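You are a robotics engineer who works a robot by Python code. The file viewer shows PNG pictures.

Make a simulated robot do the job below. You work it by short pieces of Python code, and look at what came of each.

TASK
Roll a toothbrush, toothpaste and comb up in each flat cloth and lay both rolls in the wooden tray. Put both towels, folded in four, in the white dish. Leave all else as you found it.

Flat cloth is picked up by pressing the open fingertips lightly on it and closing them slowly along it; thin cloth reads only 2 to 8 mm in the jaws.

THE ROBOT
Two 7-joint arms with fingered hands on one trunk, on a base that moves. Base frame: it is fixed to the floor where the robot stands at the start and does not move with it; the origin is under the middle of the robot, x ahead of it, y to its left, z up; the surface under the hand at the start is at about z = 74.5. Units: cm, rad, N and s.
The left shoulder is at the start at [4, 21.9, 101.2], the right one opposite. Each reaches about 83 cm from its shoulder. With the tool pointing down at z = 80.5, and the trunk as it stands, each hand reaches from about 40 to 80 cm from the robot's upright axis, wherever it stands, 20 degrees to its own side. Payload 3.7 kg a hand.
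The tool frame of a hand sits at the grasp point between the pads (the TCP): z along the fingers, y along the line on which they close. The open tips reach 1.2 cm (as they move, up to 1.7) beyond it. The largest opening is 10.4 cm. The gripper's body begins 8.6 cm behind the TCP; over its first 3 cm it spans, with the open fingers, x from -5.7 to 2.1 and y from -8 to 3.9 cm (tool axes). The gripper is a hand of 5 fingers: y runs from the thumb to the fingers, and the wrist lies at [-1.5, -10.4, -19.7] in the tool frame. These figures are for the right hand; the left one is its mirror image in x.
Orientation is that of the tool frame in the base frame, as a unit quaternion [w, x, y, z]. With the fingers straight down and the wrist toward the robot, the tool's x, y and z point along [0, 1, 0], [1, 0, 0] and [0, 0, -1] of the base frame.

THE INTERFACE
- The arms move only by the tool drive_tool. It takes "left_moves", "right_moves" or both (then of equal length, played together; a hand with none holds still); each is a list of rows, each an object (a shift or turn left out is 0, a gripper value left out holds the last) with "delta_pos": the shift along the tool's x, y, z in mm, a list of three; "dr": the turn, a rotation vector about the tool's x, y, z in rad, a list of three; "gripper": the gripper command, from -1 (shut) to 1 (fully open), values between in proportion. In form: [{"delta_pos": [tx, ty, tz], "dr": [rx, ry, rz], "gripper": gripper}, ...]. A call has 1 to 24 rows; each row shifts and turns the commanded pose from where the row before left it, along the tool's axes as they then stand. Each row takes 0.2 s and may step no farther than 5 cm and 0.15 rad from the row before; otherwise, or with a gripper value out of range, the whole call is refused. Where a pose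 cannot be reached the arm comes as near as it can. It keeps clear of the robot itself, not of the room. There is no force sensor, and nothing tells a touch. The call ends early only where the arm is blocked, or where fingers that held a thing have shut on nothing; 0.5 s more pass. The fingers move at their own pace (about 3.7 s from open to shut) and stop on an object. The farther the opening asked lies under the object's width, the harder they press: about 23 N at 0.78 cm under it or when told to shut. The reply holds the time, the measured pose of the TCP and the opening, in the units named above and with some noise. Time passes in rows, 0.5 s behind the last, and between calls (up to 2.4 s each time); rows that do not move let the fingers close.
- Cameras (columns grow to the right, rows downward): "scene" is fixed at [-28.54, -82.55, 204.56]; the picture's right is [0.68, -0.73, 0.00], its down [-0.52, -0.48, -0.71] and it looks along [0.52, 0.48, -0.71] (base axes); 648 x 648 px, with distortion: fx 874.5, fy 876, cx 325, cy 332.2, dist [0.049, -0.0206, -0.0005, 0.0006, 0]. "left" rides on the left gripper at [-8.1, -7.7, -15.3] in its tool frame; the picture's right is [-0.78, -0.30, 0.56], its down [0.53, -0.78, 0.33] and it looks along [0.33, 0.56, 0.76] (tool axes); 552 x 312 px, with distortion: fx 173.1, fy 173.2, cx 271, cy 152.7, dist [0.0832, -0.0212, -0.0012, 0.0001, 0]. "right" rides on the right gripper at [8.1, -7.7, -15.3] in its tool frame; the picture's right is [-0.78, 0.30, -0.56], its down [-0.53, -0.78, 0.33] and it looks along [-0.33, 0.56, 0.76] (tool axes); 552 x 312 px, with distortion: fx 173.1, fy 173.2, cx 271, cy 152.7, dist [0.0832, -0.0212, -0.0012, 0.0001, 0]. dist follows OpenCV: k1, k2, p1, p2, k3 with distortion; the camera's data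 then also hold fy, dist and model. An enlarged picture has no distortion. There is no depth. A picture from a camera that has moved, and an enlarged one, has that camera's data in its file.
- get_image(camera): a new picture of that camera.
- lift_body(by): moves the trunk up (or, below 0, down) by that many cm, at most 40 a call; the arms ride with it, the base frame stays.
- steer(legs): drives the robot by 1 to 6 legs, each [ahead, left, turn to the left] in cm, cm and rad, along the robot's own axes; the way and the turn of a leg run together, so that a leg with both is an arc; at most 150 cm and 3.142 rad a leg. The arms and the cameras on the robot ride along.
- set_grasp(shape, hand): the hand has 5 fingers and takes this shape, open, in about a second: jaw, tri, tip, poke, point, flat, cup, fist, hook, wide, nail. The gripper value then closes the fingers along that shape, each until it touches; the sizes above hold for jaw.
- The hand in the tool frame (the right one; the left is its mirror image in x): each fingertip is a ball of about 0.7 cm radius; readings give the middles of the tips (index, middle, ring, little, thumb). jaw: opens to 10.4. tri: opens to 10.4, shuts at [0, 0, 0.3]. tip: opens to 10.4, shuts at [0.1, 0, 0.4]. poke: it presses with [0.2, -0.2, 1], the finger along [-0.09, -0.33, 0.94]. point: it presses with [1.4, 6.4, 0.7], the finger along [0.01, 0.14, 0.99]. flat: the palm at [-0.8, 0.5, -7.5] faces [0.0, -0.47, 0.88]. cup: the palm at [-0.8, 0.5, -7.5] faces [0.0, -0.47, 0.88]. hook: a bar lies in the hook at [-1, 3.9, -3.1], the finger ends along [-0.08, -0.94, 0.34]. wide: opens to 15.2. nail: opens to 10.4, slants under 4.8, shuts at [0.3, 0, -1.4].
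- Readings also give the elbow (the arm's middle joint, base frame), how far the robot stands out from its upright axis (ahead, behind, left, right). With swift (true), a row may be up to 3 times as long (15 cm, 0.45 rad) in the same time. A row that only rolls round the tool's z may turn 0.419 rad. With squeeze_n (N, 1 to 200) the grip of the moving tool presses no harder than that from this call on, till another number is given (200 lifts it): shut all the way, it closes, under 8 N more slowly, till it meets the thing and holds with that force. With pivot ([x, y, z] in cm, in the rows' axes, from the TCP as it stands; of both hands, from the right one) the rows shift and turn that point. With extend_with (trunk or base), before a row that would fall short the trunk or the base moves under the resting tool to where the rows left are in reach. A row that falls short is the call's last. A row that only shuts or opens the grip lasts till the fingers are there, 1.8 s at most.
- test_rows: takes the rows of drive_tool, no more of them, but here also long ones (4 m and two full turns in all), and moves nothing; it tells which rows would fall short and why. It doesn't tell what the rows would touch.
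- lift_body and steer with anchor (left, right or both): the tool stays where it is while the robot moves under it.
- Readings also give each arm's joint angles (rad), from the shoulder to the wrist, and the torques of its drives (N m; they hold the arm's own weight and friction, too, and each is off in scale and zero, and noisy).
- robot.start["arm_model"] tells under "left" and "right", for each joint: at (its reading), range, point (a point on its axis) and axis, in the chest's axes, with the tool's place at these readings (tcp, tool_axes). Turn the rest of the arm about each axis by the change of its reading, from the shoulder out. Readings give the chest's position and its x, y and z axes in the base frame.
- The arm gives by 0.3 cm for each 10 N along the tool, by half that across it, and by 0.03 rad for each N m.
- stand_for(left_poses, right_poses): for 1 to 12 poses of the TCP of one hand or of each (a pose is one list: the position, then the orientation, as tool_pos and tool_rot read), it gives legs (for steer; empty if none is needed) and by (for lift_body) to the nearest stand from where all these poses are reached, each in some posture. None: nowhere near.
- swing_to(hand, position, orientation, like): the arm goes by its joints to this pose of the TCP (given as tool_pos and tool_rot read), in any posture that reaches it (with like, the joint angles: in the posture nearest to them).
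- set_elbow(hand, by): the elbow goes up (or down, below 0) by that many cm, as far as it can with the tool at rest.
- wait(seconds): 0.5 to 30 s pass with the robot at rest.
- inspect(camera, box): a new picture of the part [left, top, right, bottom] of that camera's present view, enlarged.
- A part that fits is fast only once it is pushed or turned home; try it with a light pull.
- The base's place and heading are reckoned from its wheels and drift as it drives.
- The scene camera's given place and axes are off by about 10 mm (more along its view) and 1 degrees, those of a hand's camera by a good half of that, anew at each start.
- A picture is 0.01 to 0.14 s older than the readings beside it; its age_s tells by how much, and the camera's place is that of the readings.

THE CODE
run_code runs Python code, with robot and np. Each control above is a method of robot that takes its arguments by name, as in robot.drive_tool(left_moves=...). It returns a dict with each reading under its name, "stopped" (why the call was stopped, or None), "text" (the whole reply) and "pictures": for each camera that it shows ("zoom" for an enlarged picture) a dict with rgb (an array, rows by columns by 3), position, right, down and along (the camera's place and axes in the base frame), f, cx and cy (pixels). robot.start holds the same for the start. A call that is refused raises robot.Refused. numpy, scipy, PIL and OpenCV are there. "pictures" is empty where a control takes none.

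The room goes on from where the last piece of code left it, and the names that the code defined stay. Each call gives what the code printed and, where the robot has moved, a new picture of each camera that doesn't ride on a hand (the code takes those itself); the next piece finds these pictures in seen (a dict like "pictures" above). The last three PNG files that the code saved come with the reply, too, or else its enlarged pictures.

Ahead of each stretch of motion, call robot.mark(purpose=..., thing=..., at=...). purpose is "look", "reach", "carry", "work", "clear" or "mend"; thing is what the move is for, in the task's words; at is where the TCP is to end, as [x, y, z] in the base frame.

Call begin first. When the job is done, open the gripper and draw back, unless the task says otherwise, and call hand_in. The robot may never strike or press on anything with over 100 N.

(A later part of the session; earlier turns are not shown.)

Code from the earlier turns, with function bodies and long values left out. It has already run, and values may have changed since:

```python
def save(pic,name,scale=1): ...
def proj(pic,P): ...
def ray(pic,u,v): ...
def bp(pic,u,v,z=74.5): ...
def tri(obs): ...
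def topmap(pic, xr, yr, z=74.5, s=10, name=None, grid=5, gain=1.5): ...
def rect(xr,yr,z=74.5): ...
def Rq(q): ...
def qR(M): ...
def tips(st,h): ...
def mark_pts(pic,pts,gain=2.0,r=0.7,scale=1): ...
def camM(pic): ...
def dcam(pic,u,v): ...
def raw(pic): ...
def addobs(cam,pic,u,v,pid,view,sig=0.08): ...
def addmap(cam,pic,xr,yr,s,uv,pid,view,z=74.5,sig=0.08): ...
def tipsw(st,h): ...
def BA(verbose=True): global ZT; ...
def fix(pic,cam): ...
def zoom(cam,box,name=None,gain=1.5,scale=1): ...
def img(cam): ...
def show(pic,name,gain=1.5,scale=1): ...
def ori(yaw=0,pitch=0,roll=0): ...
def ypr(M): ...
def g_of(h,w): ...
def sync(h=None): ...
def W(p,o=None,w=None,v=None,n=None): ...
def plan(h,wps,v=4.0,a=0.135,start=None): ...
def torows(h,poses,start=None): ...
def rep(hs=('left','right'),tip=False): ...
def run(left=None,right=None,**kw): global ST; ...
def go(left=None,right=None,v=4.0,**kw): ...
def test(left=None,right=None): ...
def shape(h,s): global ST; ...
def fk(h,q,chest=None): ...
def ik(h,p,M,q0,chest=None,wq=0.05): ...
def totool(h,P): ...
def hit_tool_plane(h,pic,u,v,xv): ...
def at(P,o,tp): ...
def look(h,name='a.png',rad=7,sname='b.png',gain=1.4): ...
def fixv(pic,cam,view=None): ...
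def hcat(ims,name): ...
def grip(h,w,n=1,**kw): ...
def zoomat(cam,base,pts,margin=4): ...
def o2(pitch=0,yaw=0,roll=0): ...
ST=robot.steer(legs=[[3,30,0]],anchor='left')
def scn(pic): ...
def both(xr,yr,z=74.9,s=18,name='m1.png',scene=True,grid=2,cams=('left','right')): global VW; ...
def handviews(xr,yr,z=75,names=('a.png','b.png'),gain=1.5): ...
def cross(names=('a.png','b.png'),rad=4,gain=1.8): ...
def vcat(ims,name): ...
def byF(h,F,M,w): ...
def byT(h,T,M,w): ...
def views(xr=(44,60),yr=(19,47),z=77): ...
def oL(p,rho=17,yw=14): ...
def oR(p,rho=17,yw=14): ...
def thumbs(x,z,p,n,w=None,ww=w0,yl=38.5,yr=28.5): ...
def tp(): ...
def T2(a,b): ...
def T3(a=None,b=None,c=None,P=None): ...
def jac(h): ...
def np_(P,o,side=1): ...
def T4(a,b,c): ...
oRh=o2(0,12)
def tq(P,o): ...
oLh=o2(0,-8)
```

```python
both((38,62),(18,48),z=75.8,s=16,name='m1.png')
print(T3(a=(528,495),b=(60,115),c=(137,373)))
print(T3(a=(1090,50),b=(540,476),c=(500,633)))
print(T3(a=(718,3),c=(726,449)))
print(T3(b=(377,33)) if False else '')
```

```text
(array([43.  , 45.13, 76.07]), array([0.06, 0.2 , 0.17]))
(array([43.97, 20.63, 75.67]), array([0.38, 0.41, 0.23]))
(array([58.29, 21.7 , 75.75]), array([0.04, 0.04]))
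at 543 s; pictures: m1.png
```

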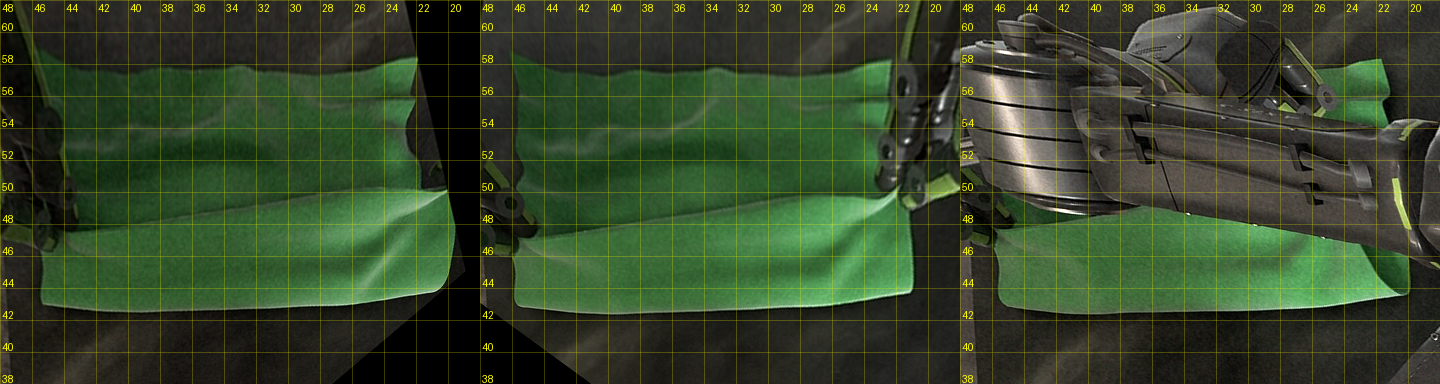

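```python
robot.mark(purpose='work',thing='green cloth',at=[47.7,43.7,76.7])
go(left=[W((47.7,43.7,76.8),n=3)],right=[W((48.7,22.9,76.6),n=3)])
rep()
L2,R2,s2=views((39,61),(18,48),77)
```

```text
left pos [47.68 43.81 76.89] ypr [-8.2 -0.1  0.3] w 0.0 err [-0.02  0.11  0.09] elb [28.7, 74.59, 98.4]
   q [1.422, 0.859, -1.587, 2.192, 0.794, -1.311, 1.292] tq [13.13, 1.18, 6.21, -0.72, -0.88, -0.07, -0.08]
right pos [48.77 22.83 76.56] ypr [12.   0.1  0.2] w 0.0 err [ 0.07 -0.07 -0.04] elb [32.52, -9.61, 95.71]
   q [1.332, 0.653, -1.489, 2.086, 0.766, -1.386, 1.26] tq [18.25, 1.4, 5.82, 1.35, -0.86, 0.03, 0.15]
t 543.7 stopped None
at 544 s; pictures: scene, a.png, b.png, c.png
```

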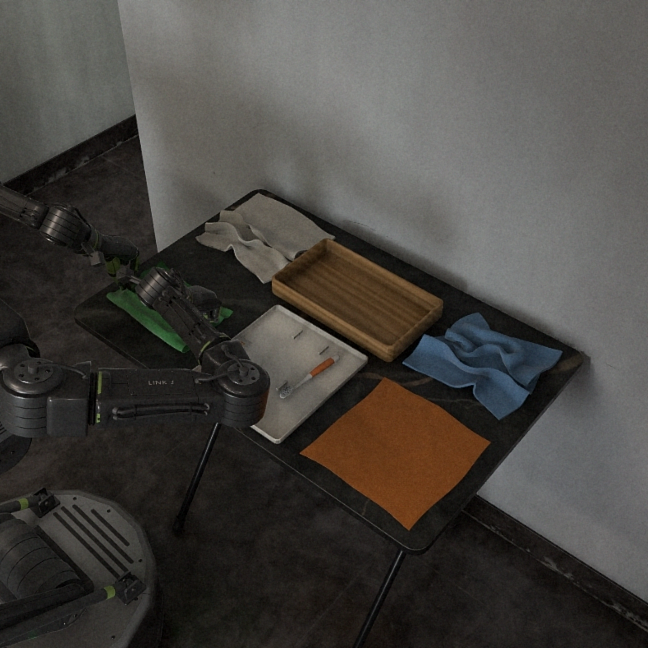

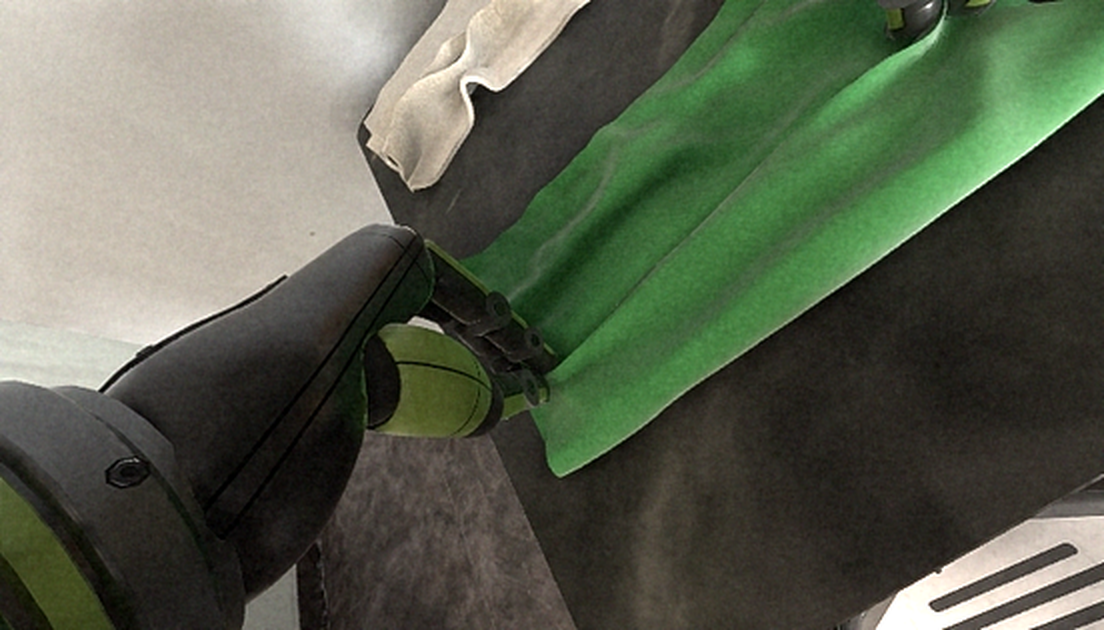

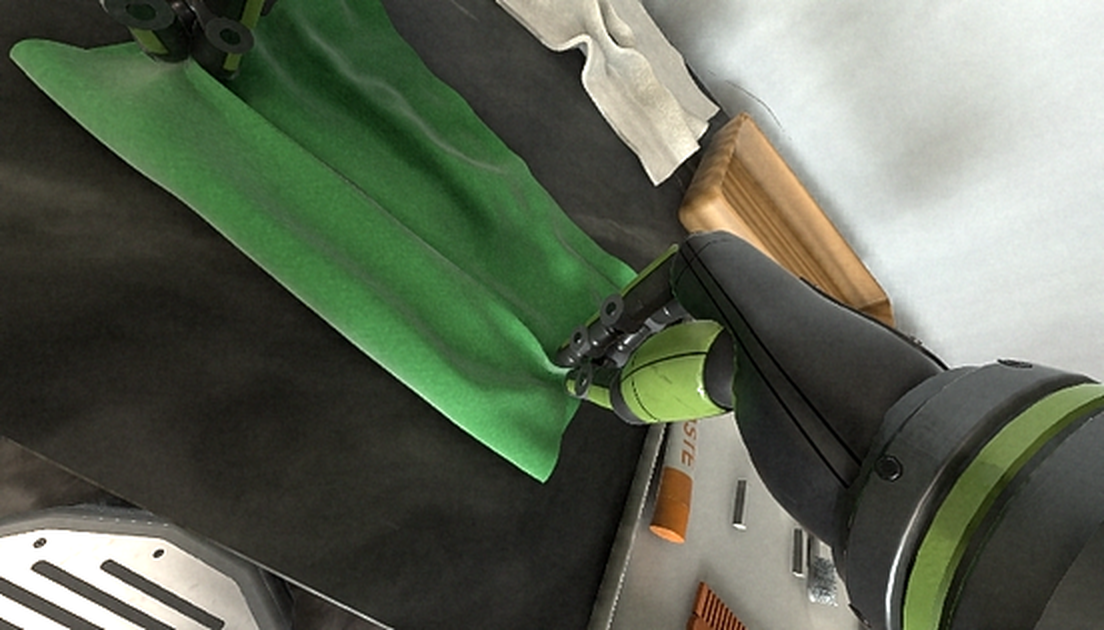

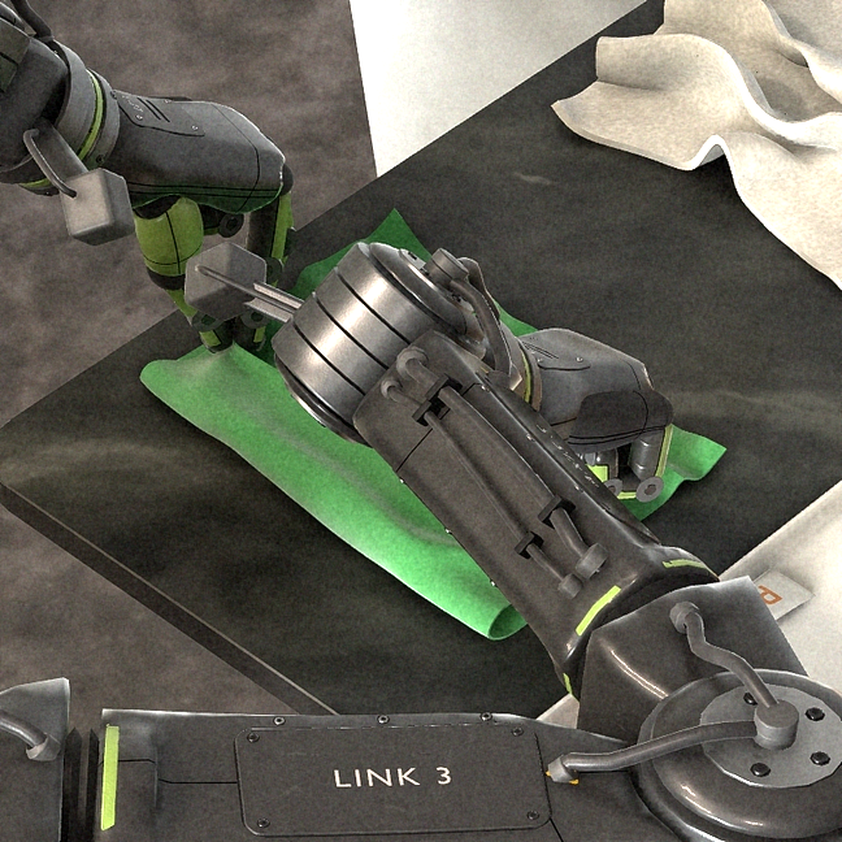

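```python
robot.mark(purpose='reach',thing='far edge of the green cloth',at=[56.3,43.8,79.5])
go(left=[W(None,w=2.2,n=3),W((47.9,43.7,79.6),n=3),W((56.2,43.8,80.0),n=4)],
   right=[W(None,w=2.2,n=3),W((48.9,22.9,79.6),n=3),W((56.2,23.3,80.0),n=4)])
rep()
L2,R2,s2=views((41,62),(18,48),76)
both((38,62),(18,48),z=75.2,s=16,name='c.png')
```

```text
left pos [56.22 43.93 80.06] ypr [-8.2  0.   0.2] w 2.3 err [0.02 0.13 0.06] elb [31.09, 72.21, 99.99]
   q [1.496, 0.754, -1.532, 1.869, 0.956, -1.229, 1.066] tq [15.73, 0.72, 6.98, -0.54, -0.76, 0.33, -0.02]
right pos [56.26 23.26 80.04] ypr [12.1  0.1  0.1] w 2.18 err [ 0.06 -0.04  0.04] elb [34.32, -7.2, 97.68]
   q [1.419, 0.565, -1.433, 1.801, 0.904, -1.314, 1.061] tq [20.31, 0.27, 6.61, 1.39, -0.74, 0.35, 0.22]
t 546.9 stopped None
at 547 s; pictures: scene, a.png, b.png, c.png
```

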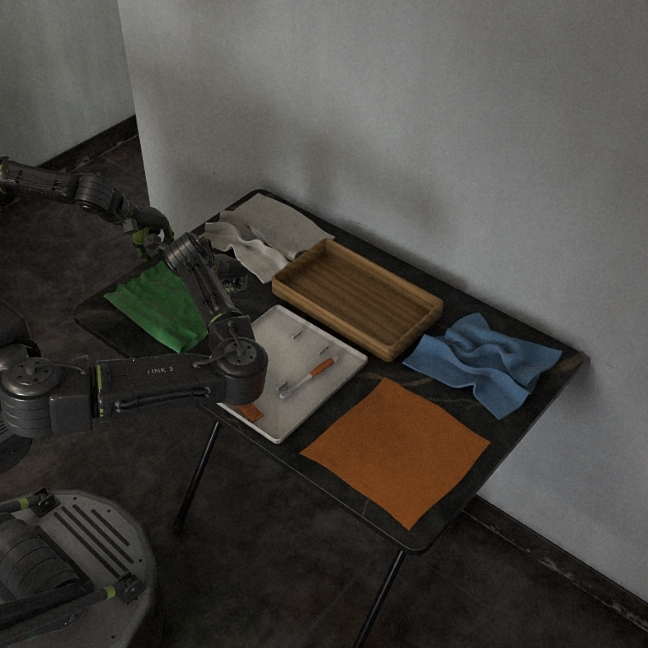

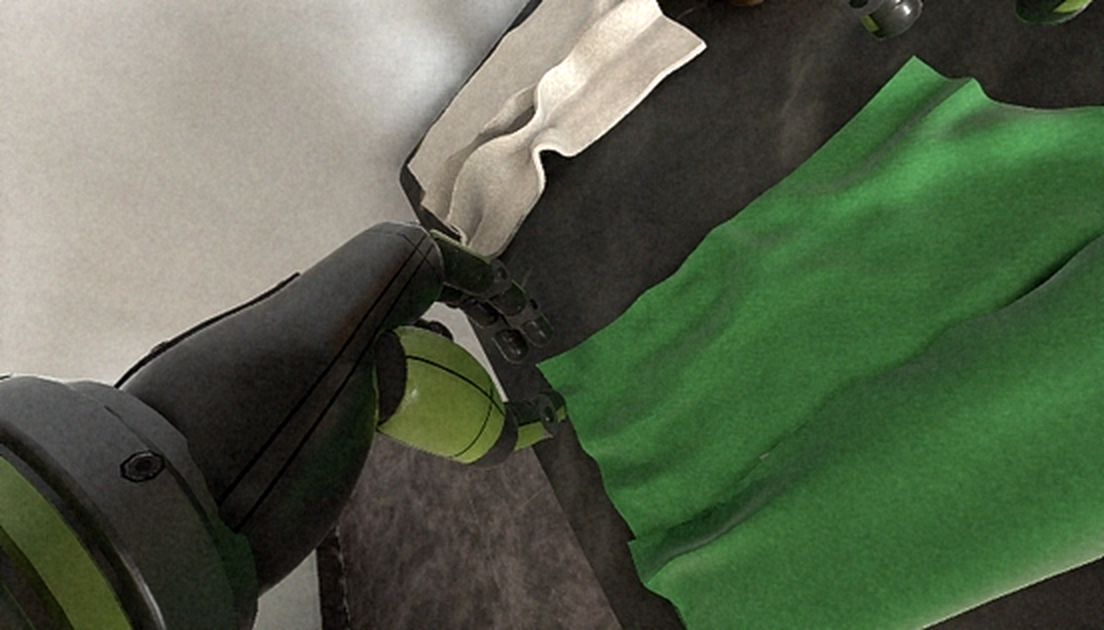

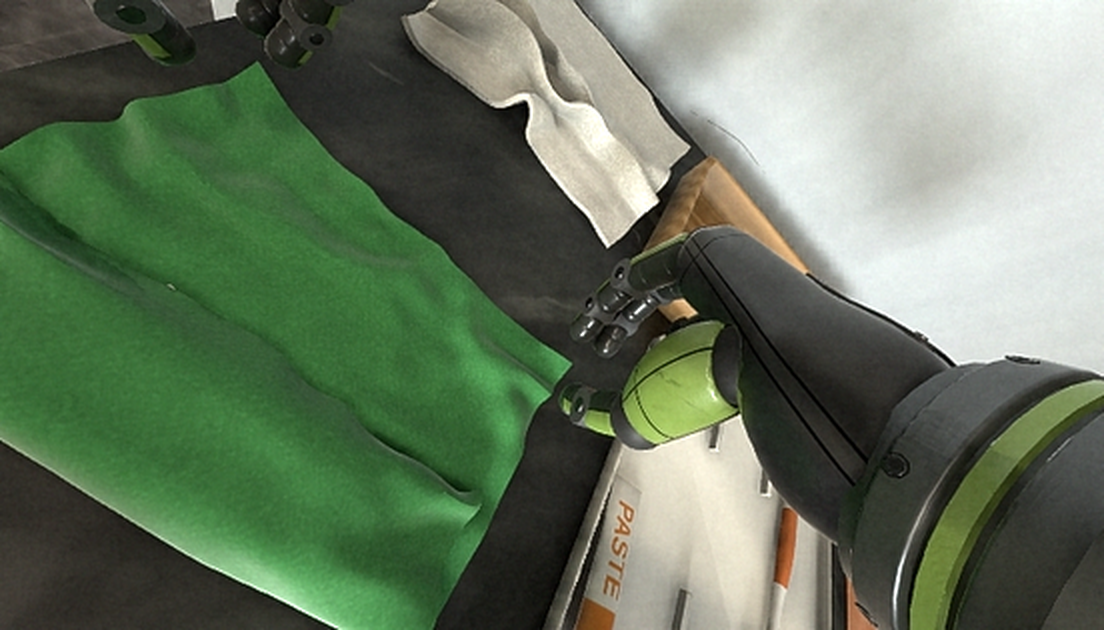

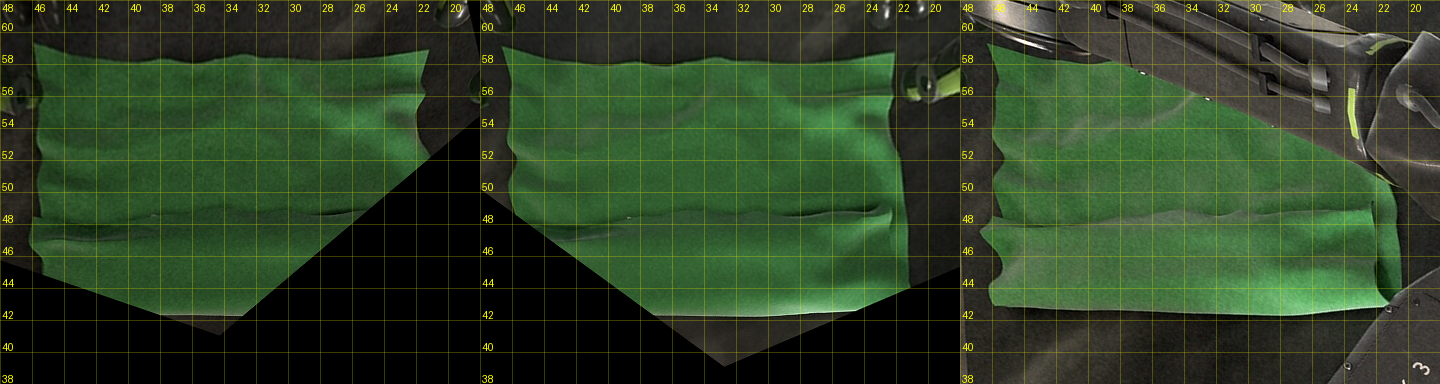

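```python
robot.mark(purpose='reach',thing='far edge of the green cloth',at=[56.3,43.8,75.7])
go(left=[W((56.3,43.8,76.6),n=2),W((56.3,43.8,75.7),n=2)],right=[W((56.3,23.4,76.3),n=2),W((56.3,23.4,75.35),n=2)])
rep()
go(left=[W(None,w=1.2,n=2),W(None,w=0,n=4)],right=[W(None,w=1.2,n=2),W(None,w=0,n=4)],squeeze_n=9)
rep()
L2,R2,s2=views((44,62),(18,48),76)
```

```text
left pos [56.36 43.81 76.04] ypr [-8.2 -0.4  0.1] w 2.31 err [0.06 0.01 0.34] elb [31.2, 71.91, 98.38]
   q [1.438, 0.744, -1.593, 1.845, 0.866, -1.15, 1.114] tq [12.6, 0.91, 5.19, -0.75, -0.13, 0.16, -0.12]
right pos [56.41 23.35 75.65] ypr [12.1 -0.1  0.1] w 2.21 err [ 0.11 -0.05  0.3 ] elb [34.09, -6.99, 95.7]
   q [1.349, 0.559, -1.487, 1.772, 0.815, -1.236, 1.093] tq [17.58, -0.43, 4.65, 0.84, -0.3, 0.26, 0.09]
t 548.2 stopped None
left pos [56.38 43.79 75.97] ypr [-8.2 -0.3  0. ] w 0.95 err [ 0.08 -0.01  0.27] elb [31.2, 71.91, 98.38]
   q [1.438, 0.744, -1.593, 1.845, 0.867, -1.148, 1.114] tq [13.94, 0.78, 5.39, -0.45, -0.32, 0.01, -0.12]
right pos [56.43 23.33 75.53] ypr [12.1 -0.2  0.1] w 0.82 err [ 0.13 -0.07  0.18] elb [34.09, -6.99, 95.7]
   q [1.347, 0.56, -1.489, 1.772, 0.812, -1.234, 1.094] tq [18.5, -0.04, 4.98, 1.34, -0.26, 0.02, 0.12]
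t 550.6 stopped None
at 551 s; pictures: scene, a.png, b.png, c.png
```

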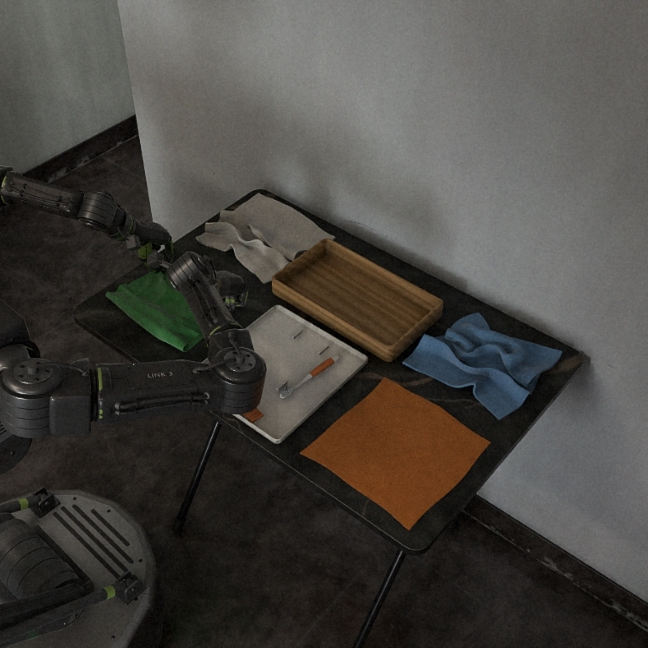

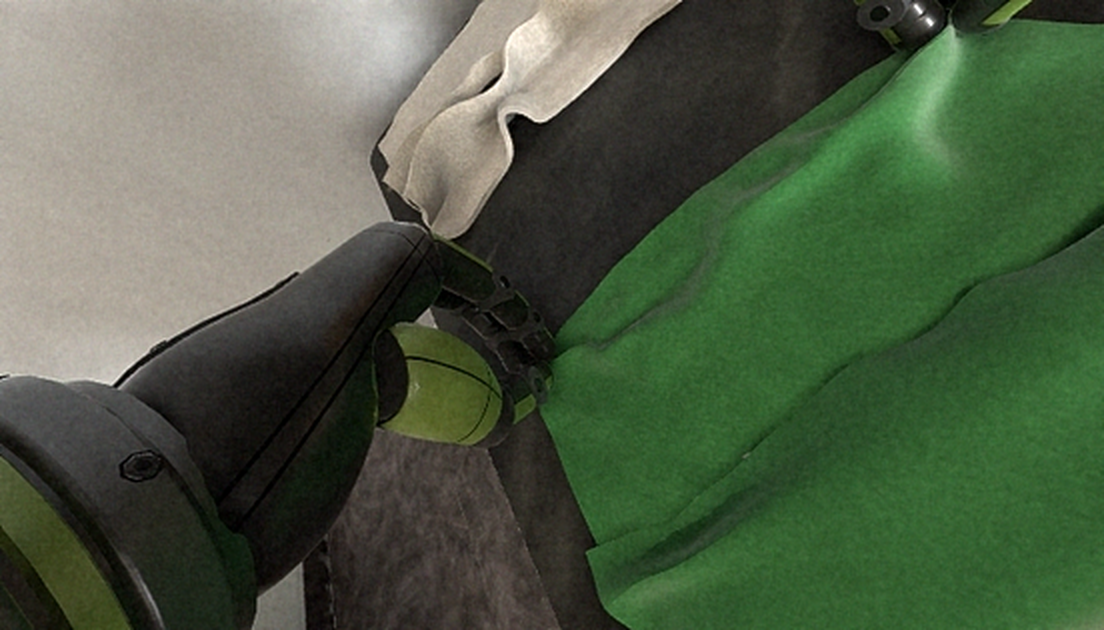

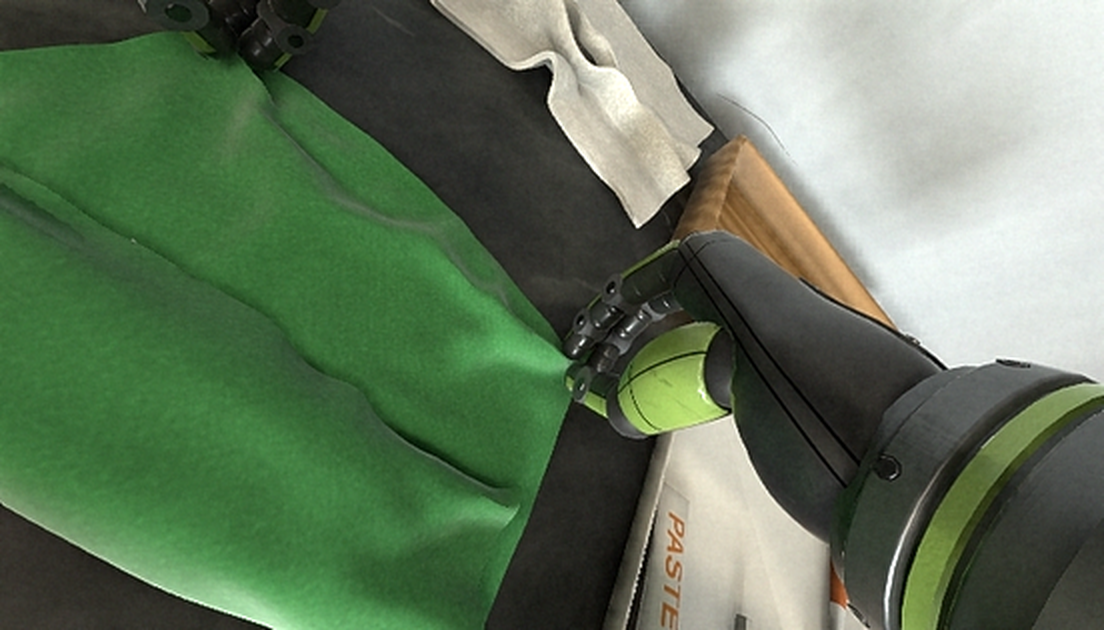

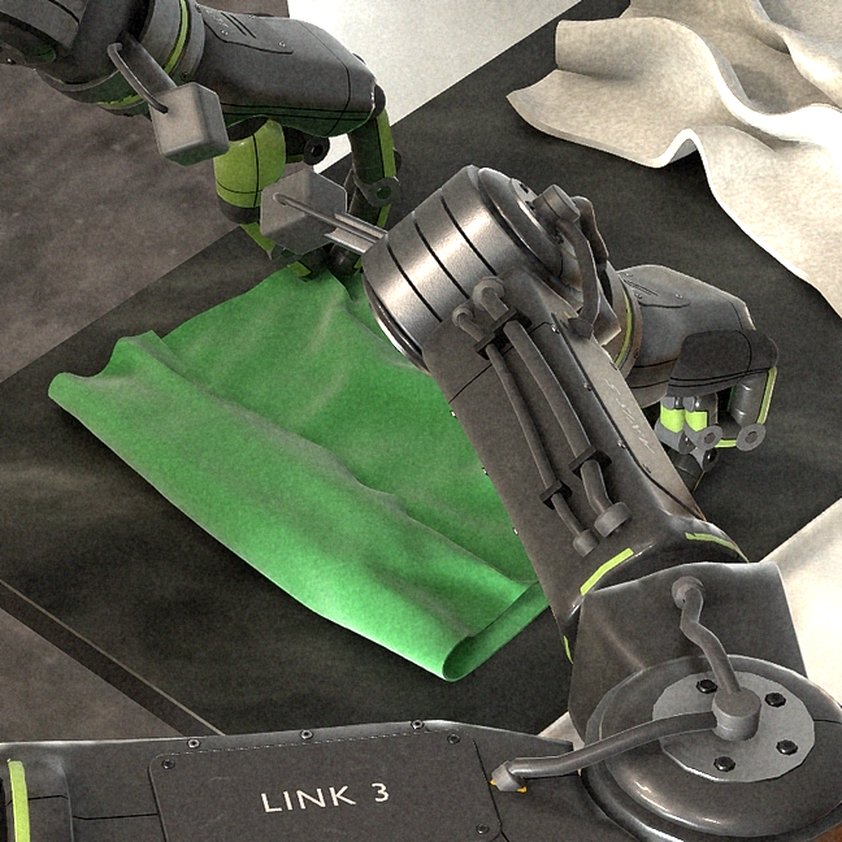

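```python
robot.mark(purpose='work',thing='green cloth',at=[54.8,43.8,79.5])
go(left=[W((56.3,43.8,76.0),n=3),W((54.8,43.8,79.6),n=4)],right=[W((56.3,23.4,75.65),n=3),W((54.8,23.4,79.3),n=4)])
rep()
L2,R2,s2=views((42,60),(18,48),77)
```

```text
left pos [54.77 43.87 79.69] ypr [-8.2 -0.1  0.2] w 0.52 err [-0.03  0.07  0.09] elb [30.71, 72.7, 100.0]
   q [1.496, 0.775, -1.55, 1.929, 0.935, -1.237, 1.112] tq [15.85, 0.38, 7.18, -0.72, -0.62, 0.26, -0.11]
right pos [54.9  23.33 79.27] ypr [12.   0.1  0.1] w 0.81 err [ 0.1  -0.07 -0.03] elb [34.01, -7.59, 97.28]
   q [1.401, 0.579, -1.445, 1.854, 0.874, -1.325, 1.105] tq [21.14, -1.0, 6.67, 0.84, -0.58, 0.42, 0.14]
t 552.4 stopped None
at 553 s; pictures: scene, a.png, b.png, c.png
```

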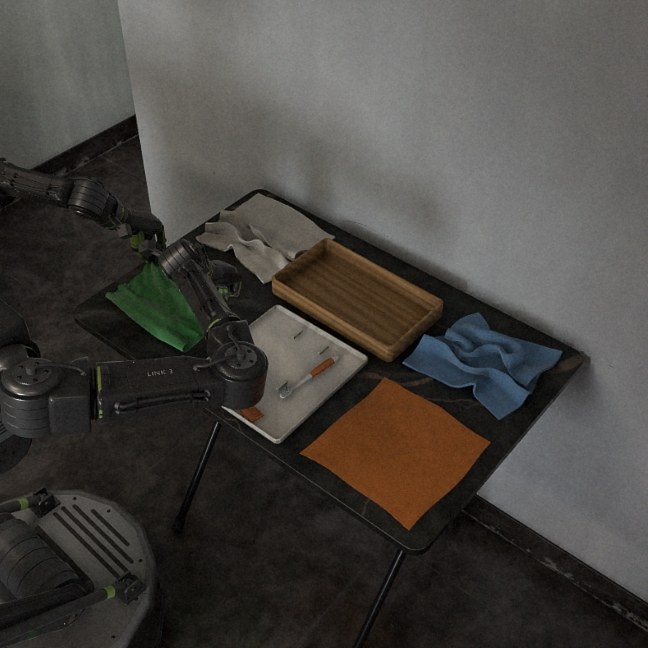

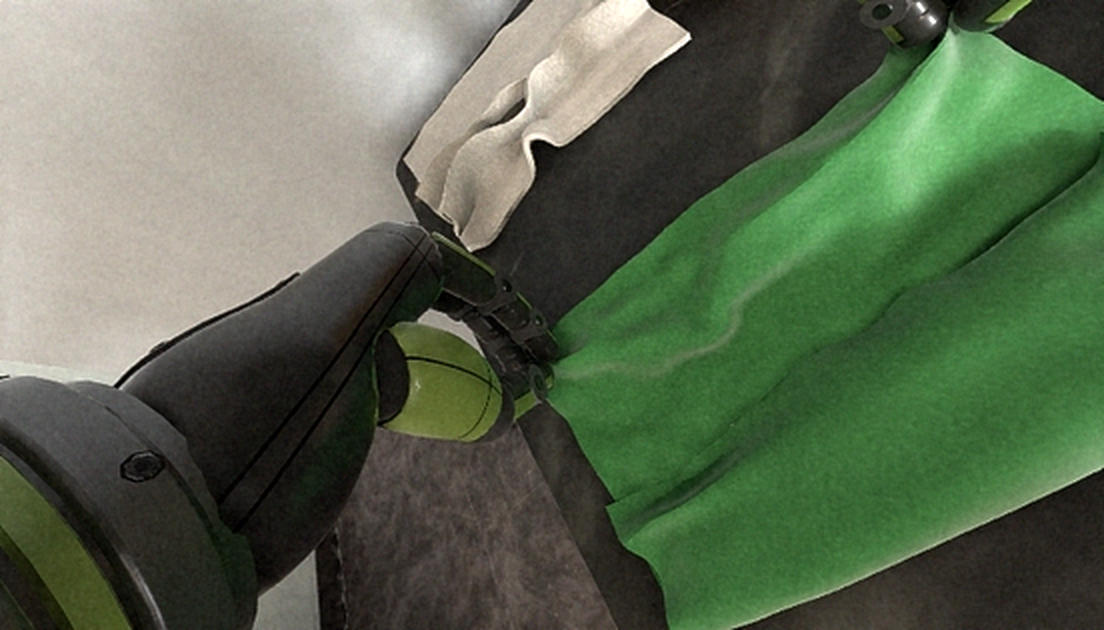

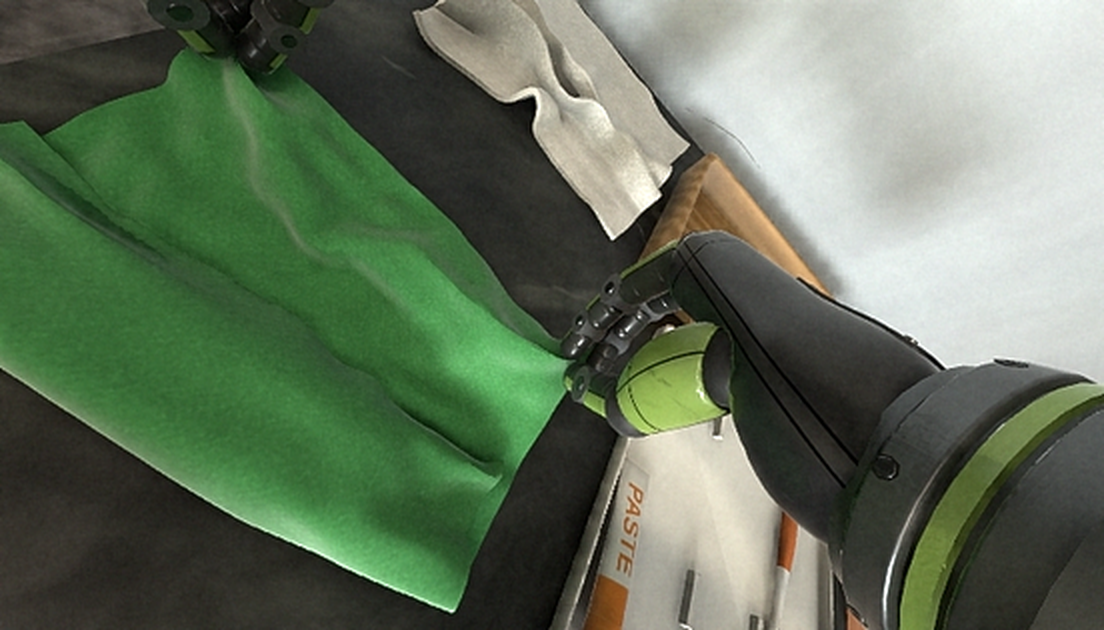

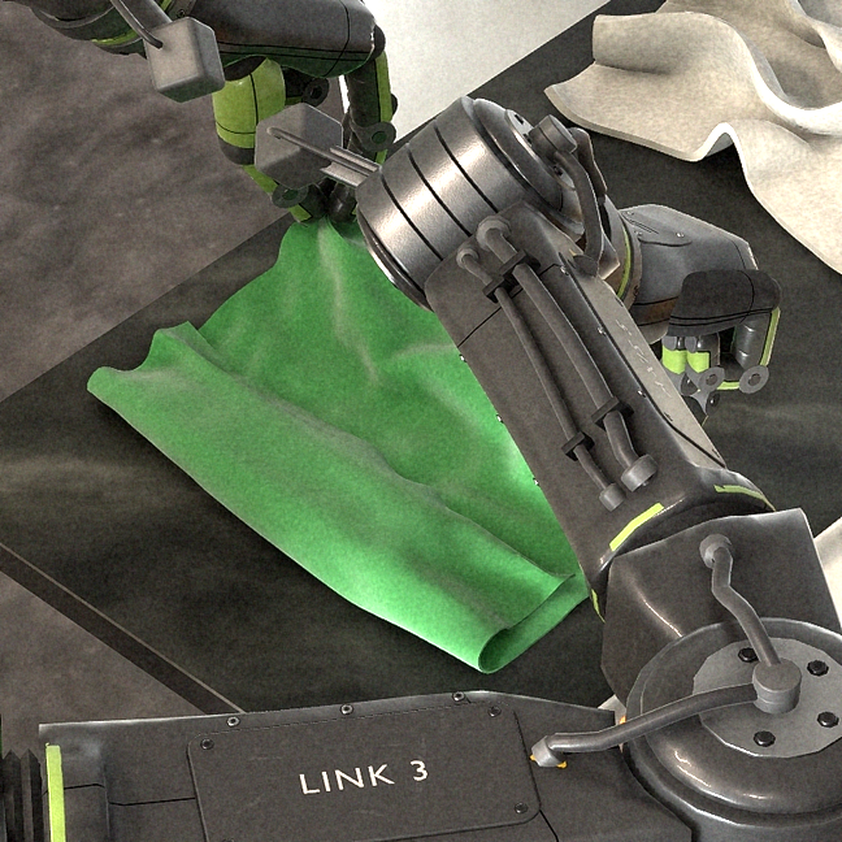

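```python
robot.mark(purpose='work',thing='green cloth',at=[45.5,43.8,81.8])
go(left=[W((51.5,43.9,82.3),n=3),W((48.3,43.9,82.9),n=2),W((45.3,43.9,81.8),n=3)],right=[W((51.5,23.3,82.0),n=3),W((48.3,23.3,82.6),n=2),W((45.3,23.3,81.5),n=3)])
rep()
L2,R2,s2=views((40,56),(18,48),77)
```

```text
left pos [45.27 43.97 81.88] ypr [-8.2 -0.1  0.3] w 0.55 err [-0.03  0.07  0.08] elb [28.21, 75.31, 101.11]
   q [1.546, 0.89, -1.539, 2.299, 0.942, -1.408, 1.307] tq [12.78, -0.13, 6.14, -1.1, -0.67, 0.15, -0.1]
right pos [45.41 23.29 81.52] ypr [12.  -0.   0.2] w 0.81 err [ 0.11 -0.01  0.02] elb [32.99, -9.51, 98.22]
   q [1.431, 0.651, -1.429, 2.218, 0.887, -1.525, 1.326] tq [17.86, 0.05, 5.88, 0.66, -0.65, 0.25, 0.13]
t 554.6 stopped None
at 558 s; pictures: scene, a.png, b.png, c.png
```

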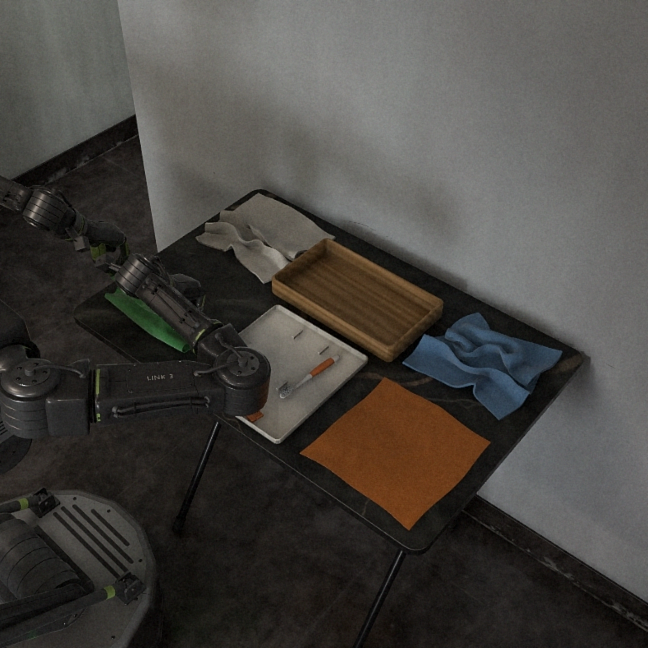

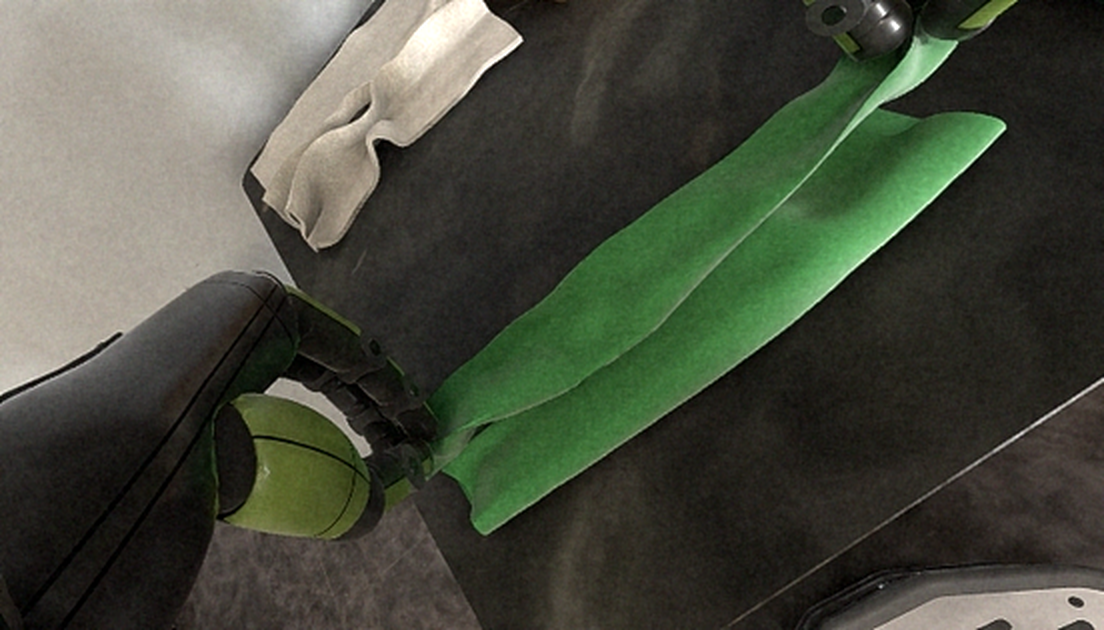

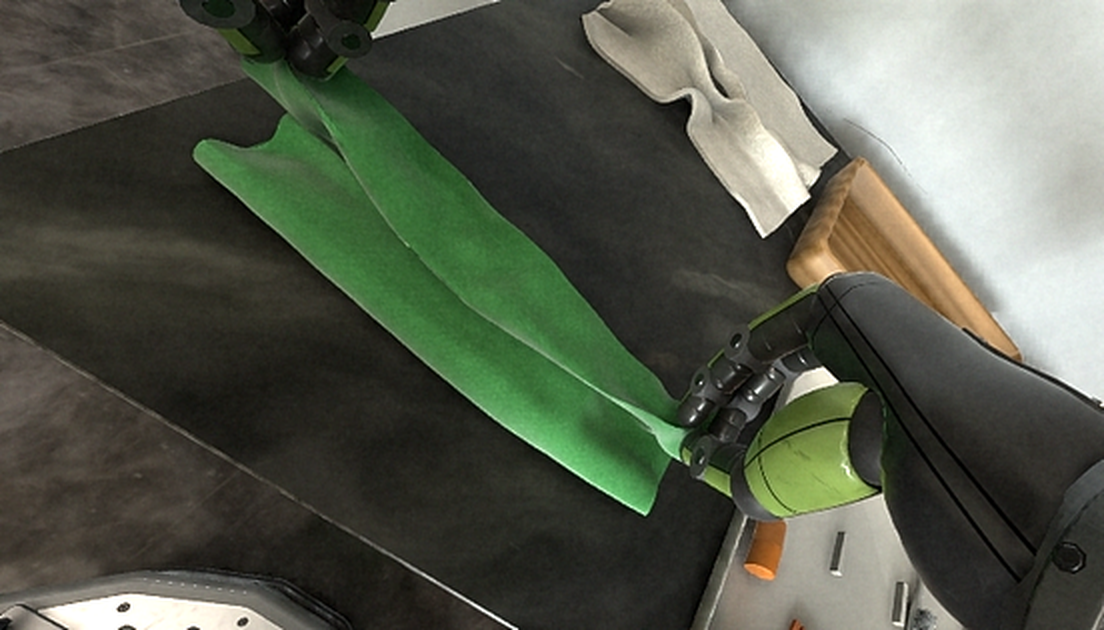

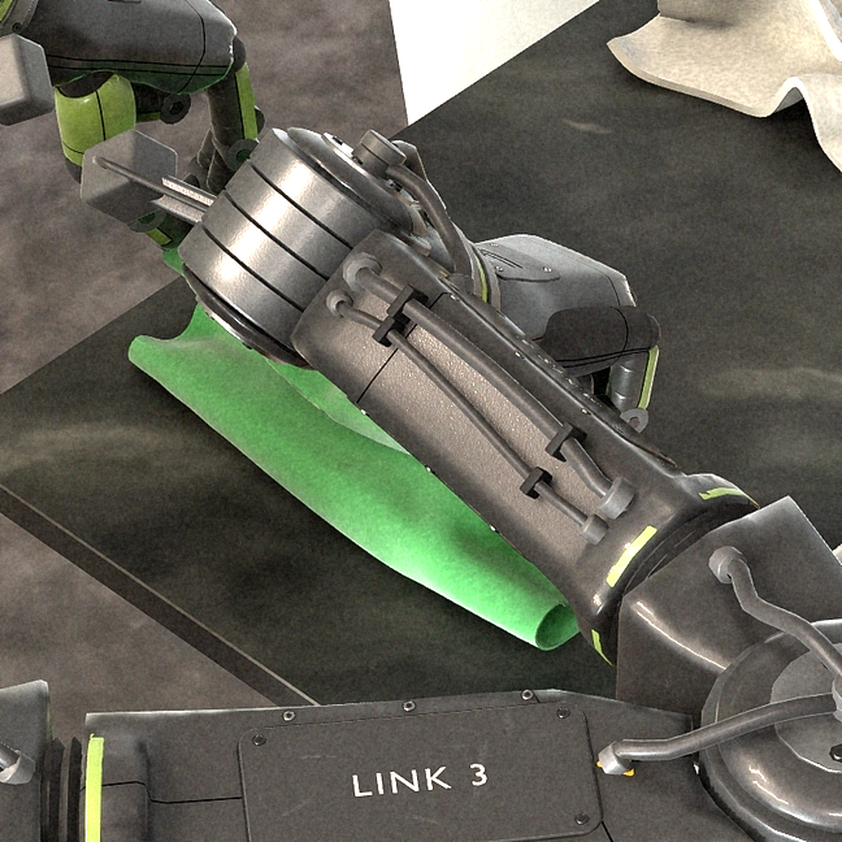

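```python
robot.mark(purpose='work',thing='green cloth',at=[41.6,43.9,77.6])
go(left=[W((43.0,43.9,80.0),n=3),W((41.6,43.9,77.8),n=3)],right=[W((43.0,23.3,79.7),n=3),W((41.6,23.3,77.5),n=3)])
rep()
L2,R2,s2=views((38,52),(18,48),77)
```

```text
left pos [41.62 43.99 77.88] ypr [-8.2 -0.1  0.3] w 0.53 err [0.02 0.09 0.08] elb [27.41, 75.9, 98.79]
   q [1.438, 0.916, -1.599, 2.417, 0.777, -1.426, 1.415] tq [12.05, 0.96, 5.44, -0.21, -0.69, 0.11, -0.09]
right pos [41.69 23.22 77.52] ypr [12.1  0.1  0.2] w 0.81 err [ 0.09 -0.08  0.02] elb [32.4, -9.82, 96.01]
   q [1.349, 0.661, -1.518, 2.334, 0.745, -1.545, 1.442] tq [16.22, -0.69, 5.32, 1.62, -0.74, 0.12, 0.2]
t 559.2 stopped None
at 563 s; pictures: scene, a.png, b.png, c.png
```

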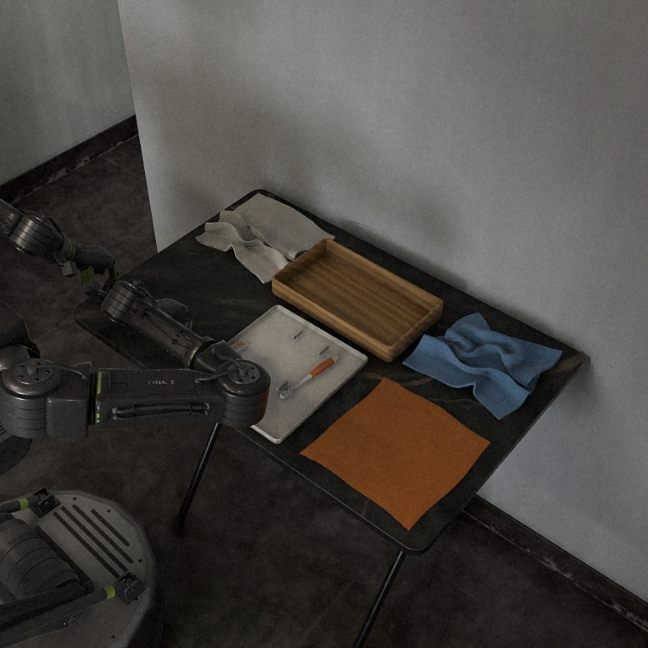

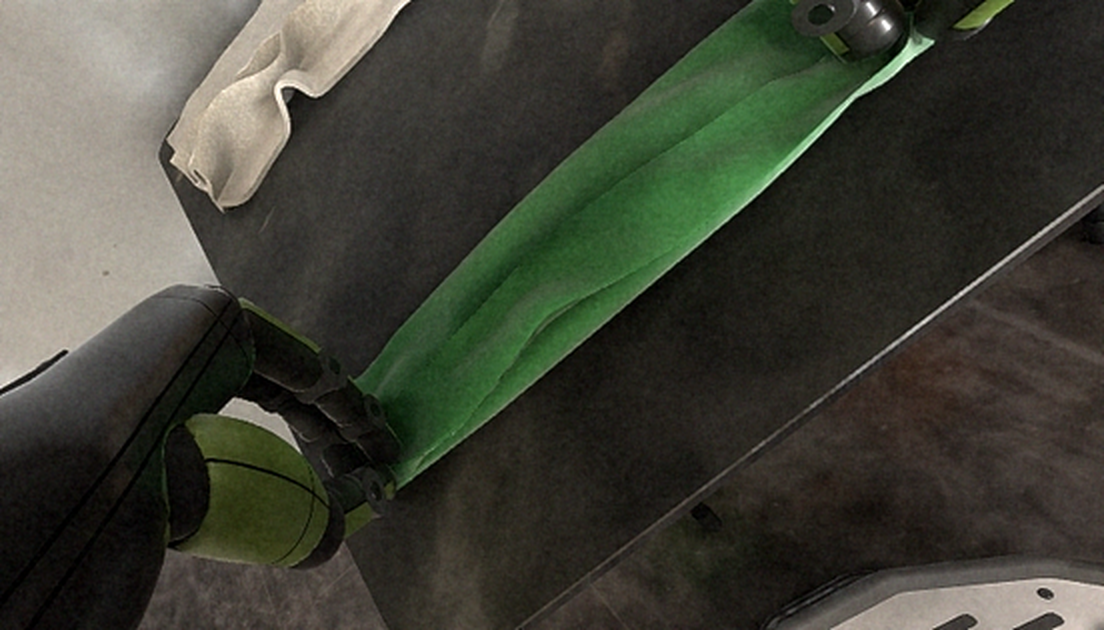

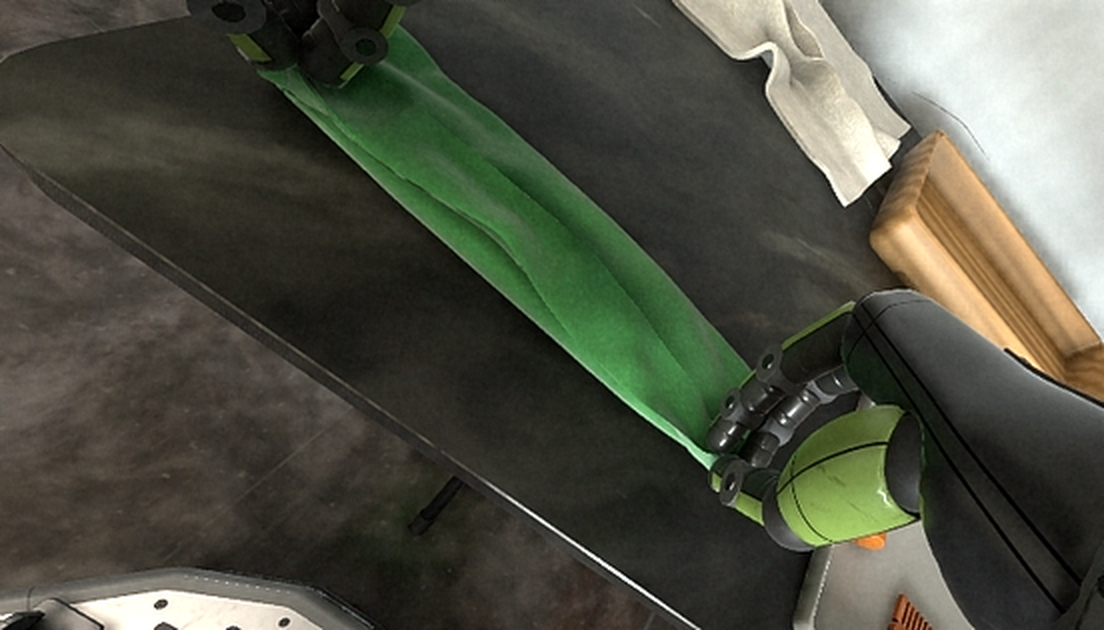

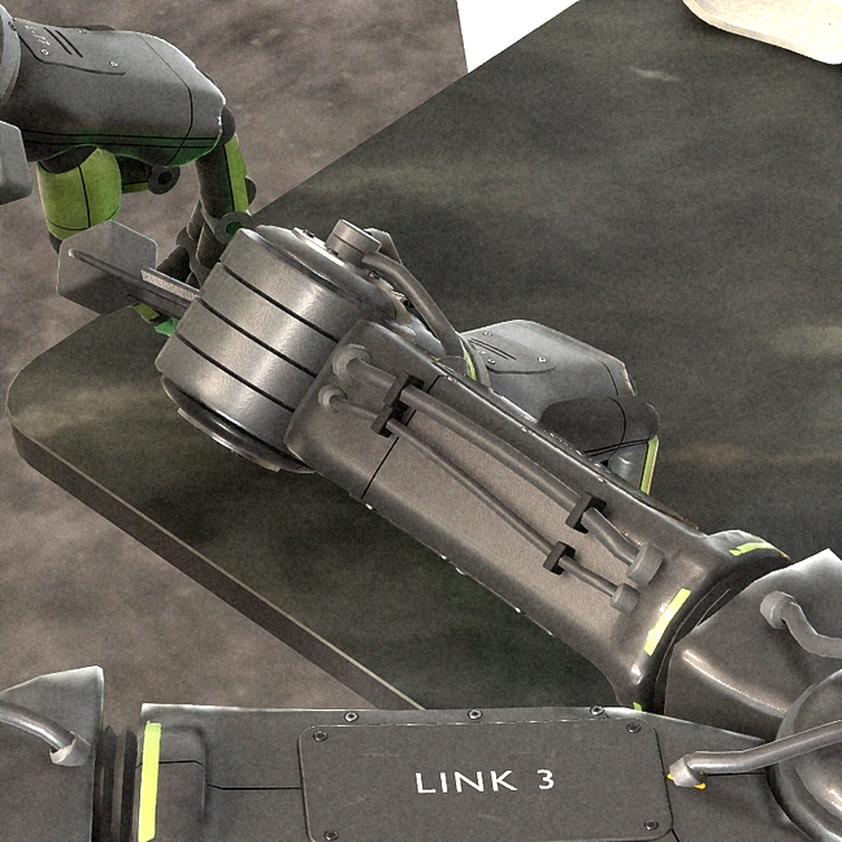

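```python
both((38,52),(18,48),z=76.8,s=24,name='m1.png',scene=False)
print(T3(a=(620,180),b=(570,245)))
print(T3(a=(560,300),b=(500,235)))
print(tips(ST,'left').round(2)); print(tips(ST,'right').round(2))
```

```text
(array([40.26, 32.73, 82.68]), array([0.26, 0.26]))
(array([40.87, 35.  , 79.61]), array([0.16, 0.16]))
[[42.29 43.1  77.59]
 [42.41 44.83 77.72]
 [41.46 46.5  84.36]
 [41.53 47.71 84.85]
 [41.28 43.81 77.76]]
[[42.29 24.17 77.2 ]
 [42.7  22.5  77.36]
 [41.68 20.65 84.04]
 [41.84 19.34 84.53]
 [41.11 23.19 77.38]]
at 567 s; pictures: m1.png
```

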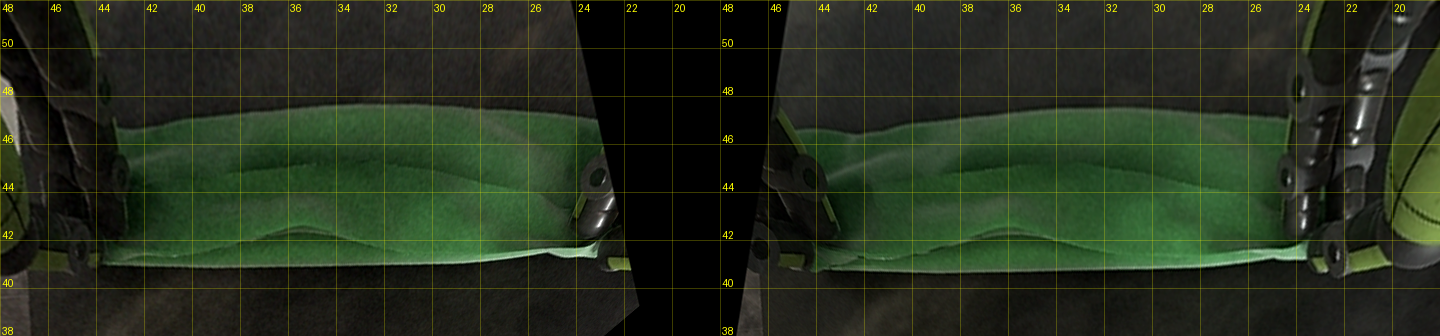

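```python
def tf(P,o,w): return np.array(P,float)-o@np.array([0,0.7+w/2,0.35])
oL=o2(14,-8); oR=o2(14,12); w=2.4
lp=[W(tf((43.0,43.7,77.4),oL,w),oL,w=w,n=4),W(tf((43.0,43.7,76.2),oL,w),n=2)]
rp=[W(tf((43.0,23.5,77.05),oR,w),oR,w=w,n=4),W(tf((43.0,23.5,75.85),oR,w),n=2)]
test(lp+[W(tf((38.6,44.1,75.8),oL,w))],rp+[W(tf((38.6,23.1,75.45),oR,w))])
robot.mark(purpose='work',thing='edge of the green cloth',at=list(lp[-1]['p']))
go(left=lp,right=rp)
rep()
L2,R2,s2=views((38,52),(18,48),76)
```

```text
every row is in reach
left fingertips at the last pose, as now bent (base frame): [[37.4, 43.6, 76.2], [37.6, 45.3, 76.2], [38.3, 47.0, 83.0], [38.5, 48.2, 83.5], [36.5, 44.4, 76.6]]
right fingertips at the last pose, as now bent (base frame): [[37.5, 23.6, 75.8], [37.8, 22.0, 75.8], [38.5, 20.1, 82.5], [38.8, 18.9, 83.0], [36.3, 22.7, 76.3]]
left pos [41.25 44.   77.06] ypr [-8.4 13.8 -1.9] w 2.25 err [-0.01  0.04  0.07] elb [28.2, 75.2, 99.71]
   q [1.473, 0.885, -1.58, 2.253, 1.093, -1.386, 1.278] tq [12.27, 0.16, 5.91, -0.42, -0.59, 0.18, -0.01]
right pos [41.34 23.03 76.61] ypr [12.5 13.6  3.1] w 2.35 err [ 0.06 -0.07 -0.03] elb [32.48, -9.69, 96.1]
   q [1.344, 0.656, -1.456, 2.178, 1.028, -1.494, 1.312] tq [16.78, 0.59, 5.53, 1.4, -0.57, 0.26, 0.2]
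t 572.4 stopped None
at 573 s; pictures: scene, a.png, b.png, c.png
```

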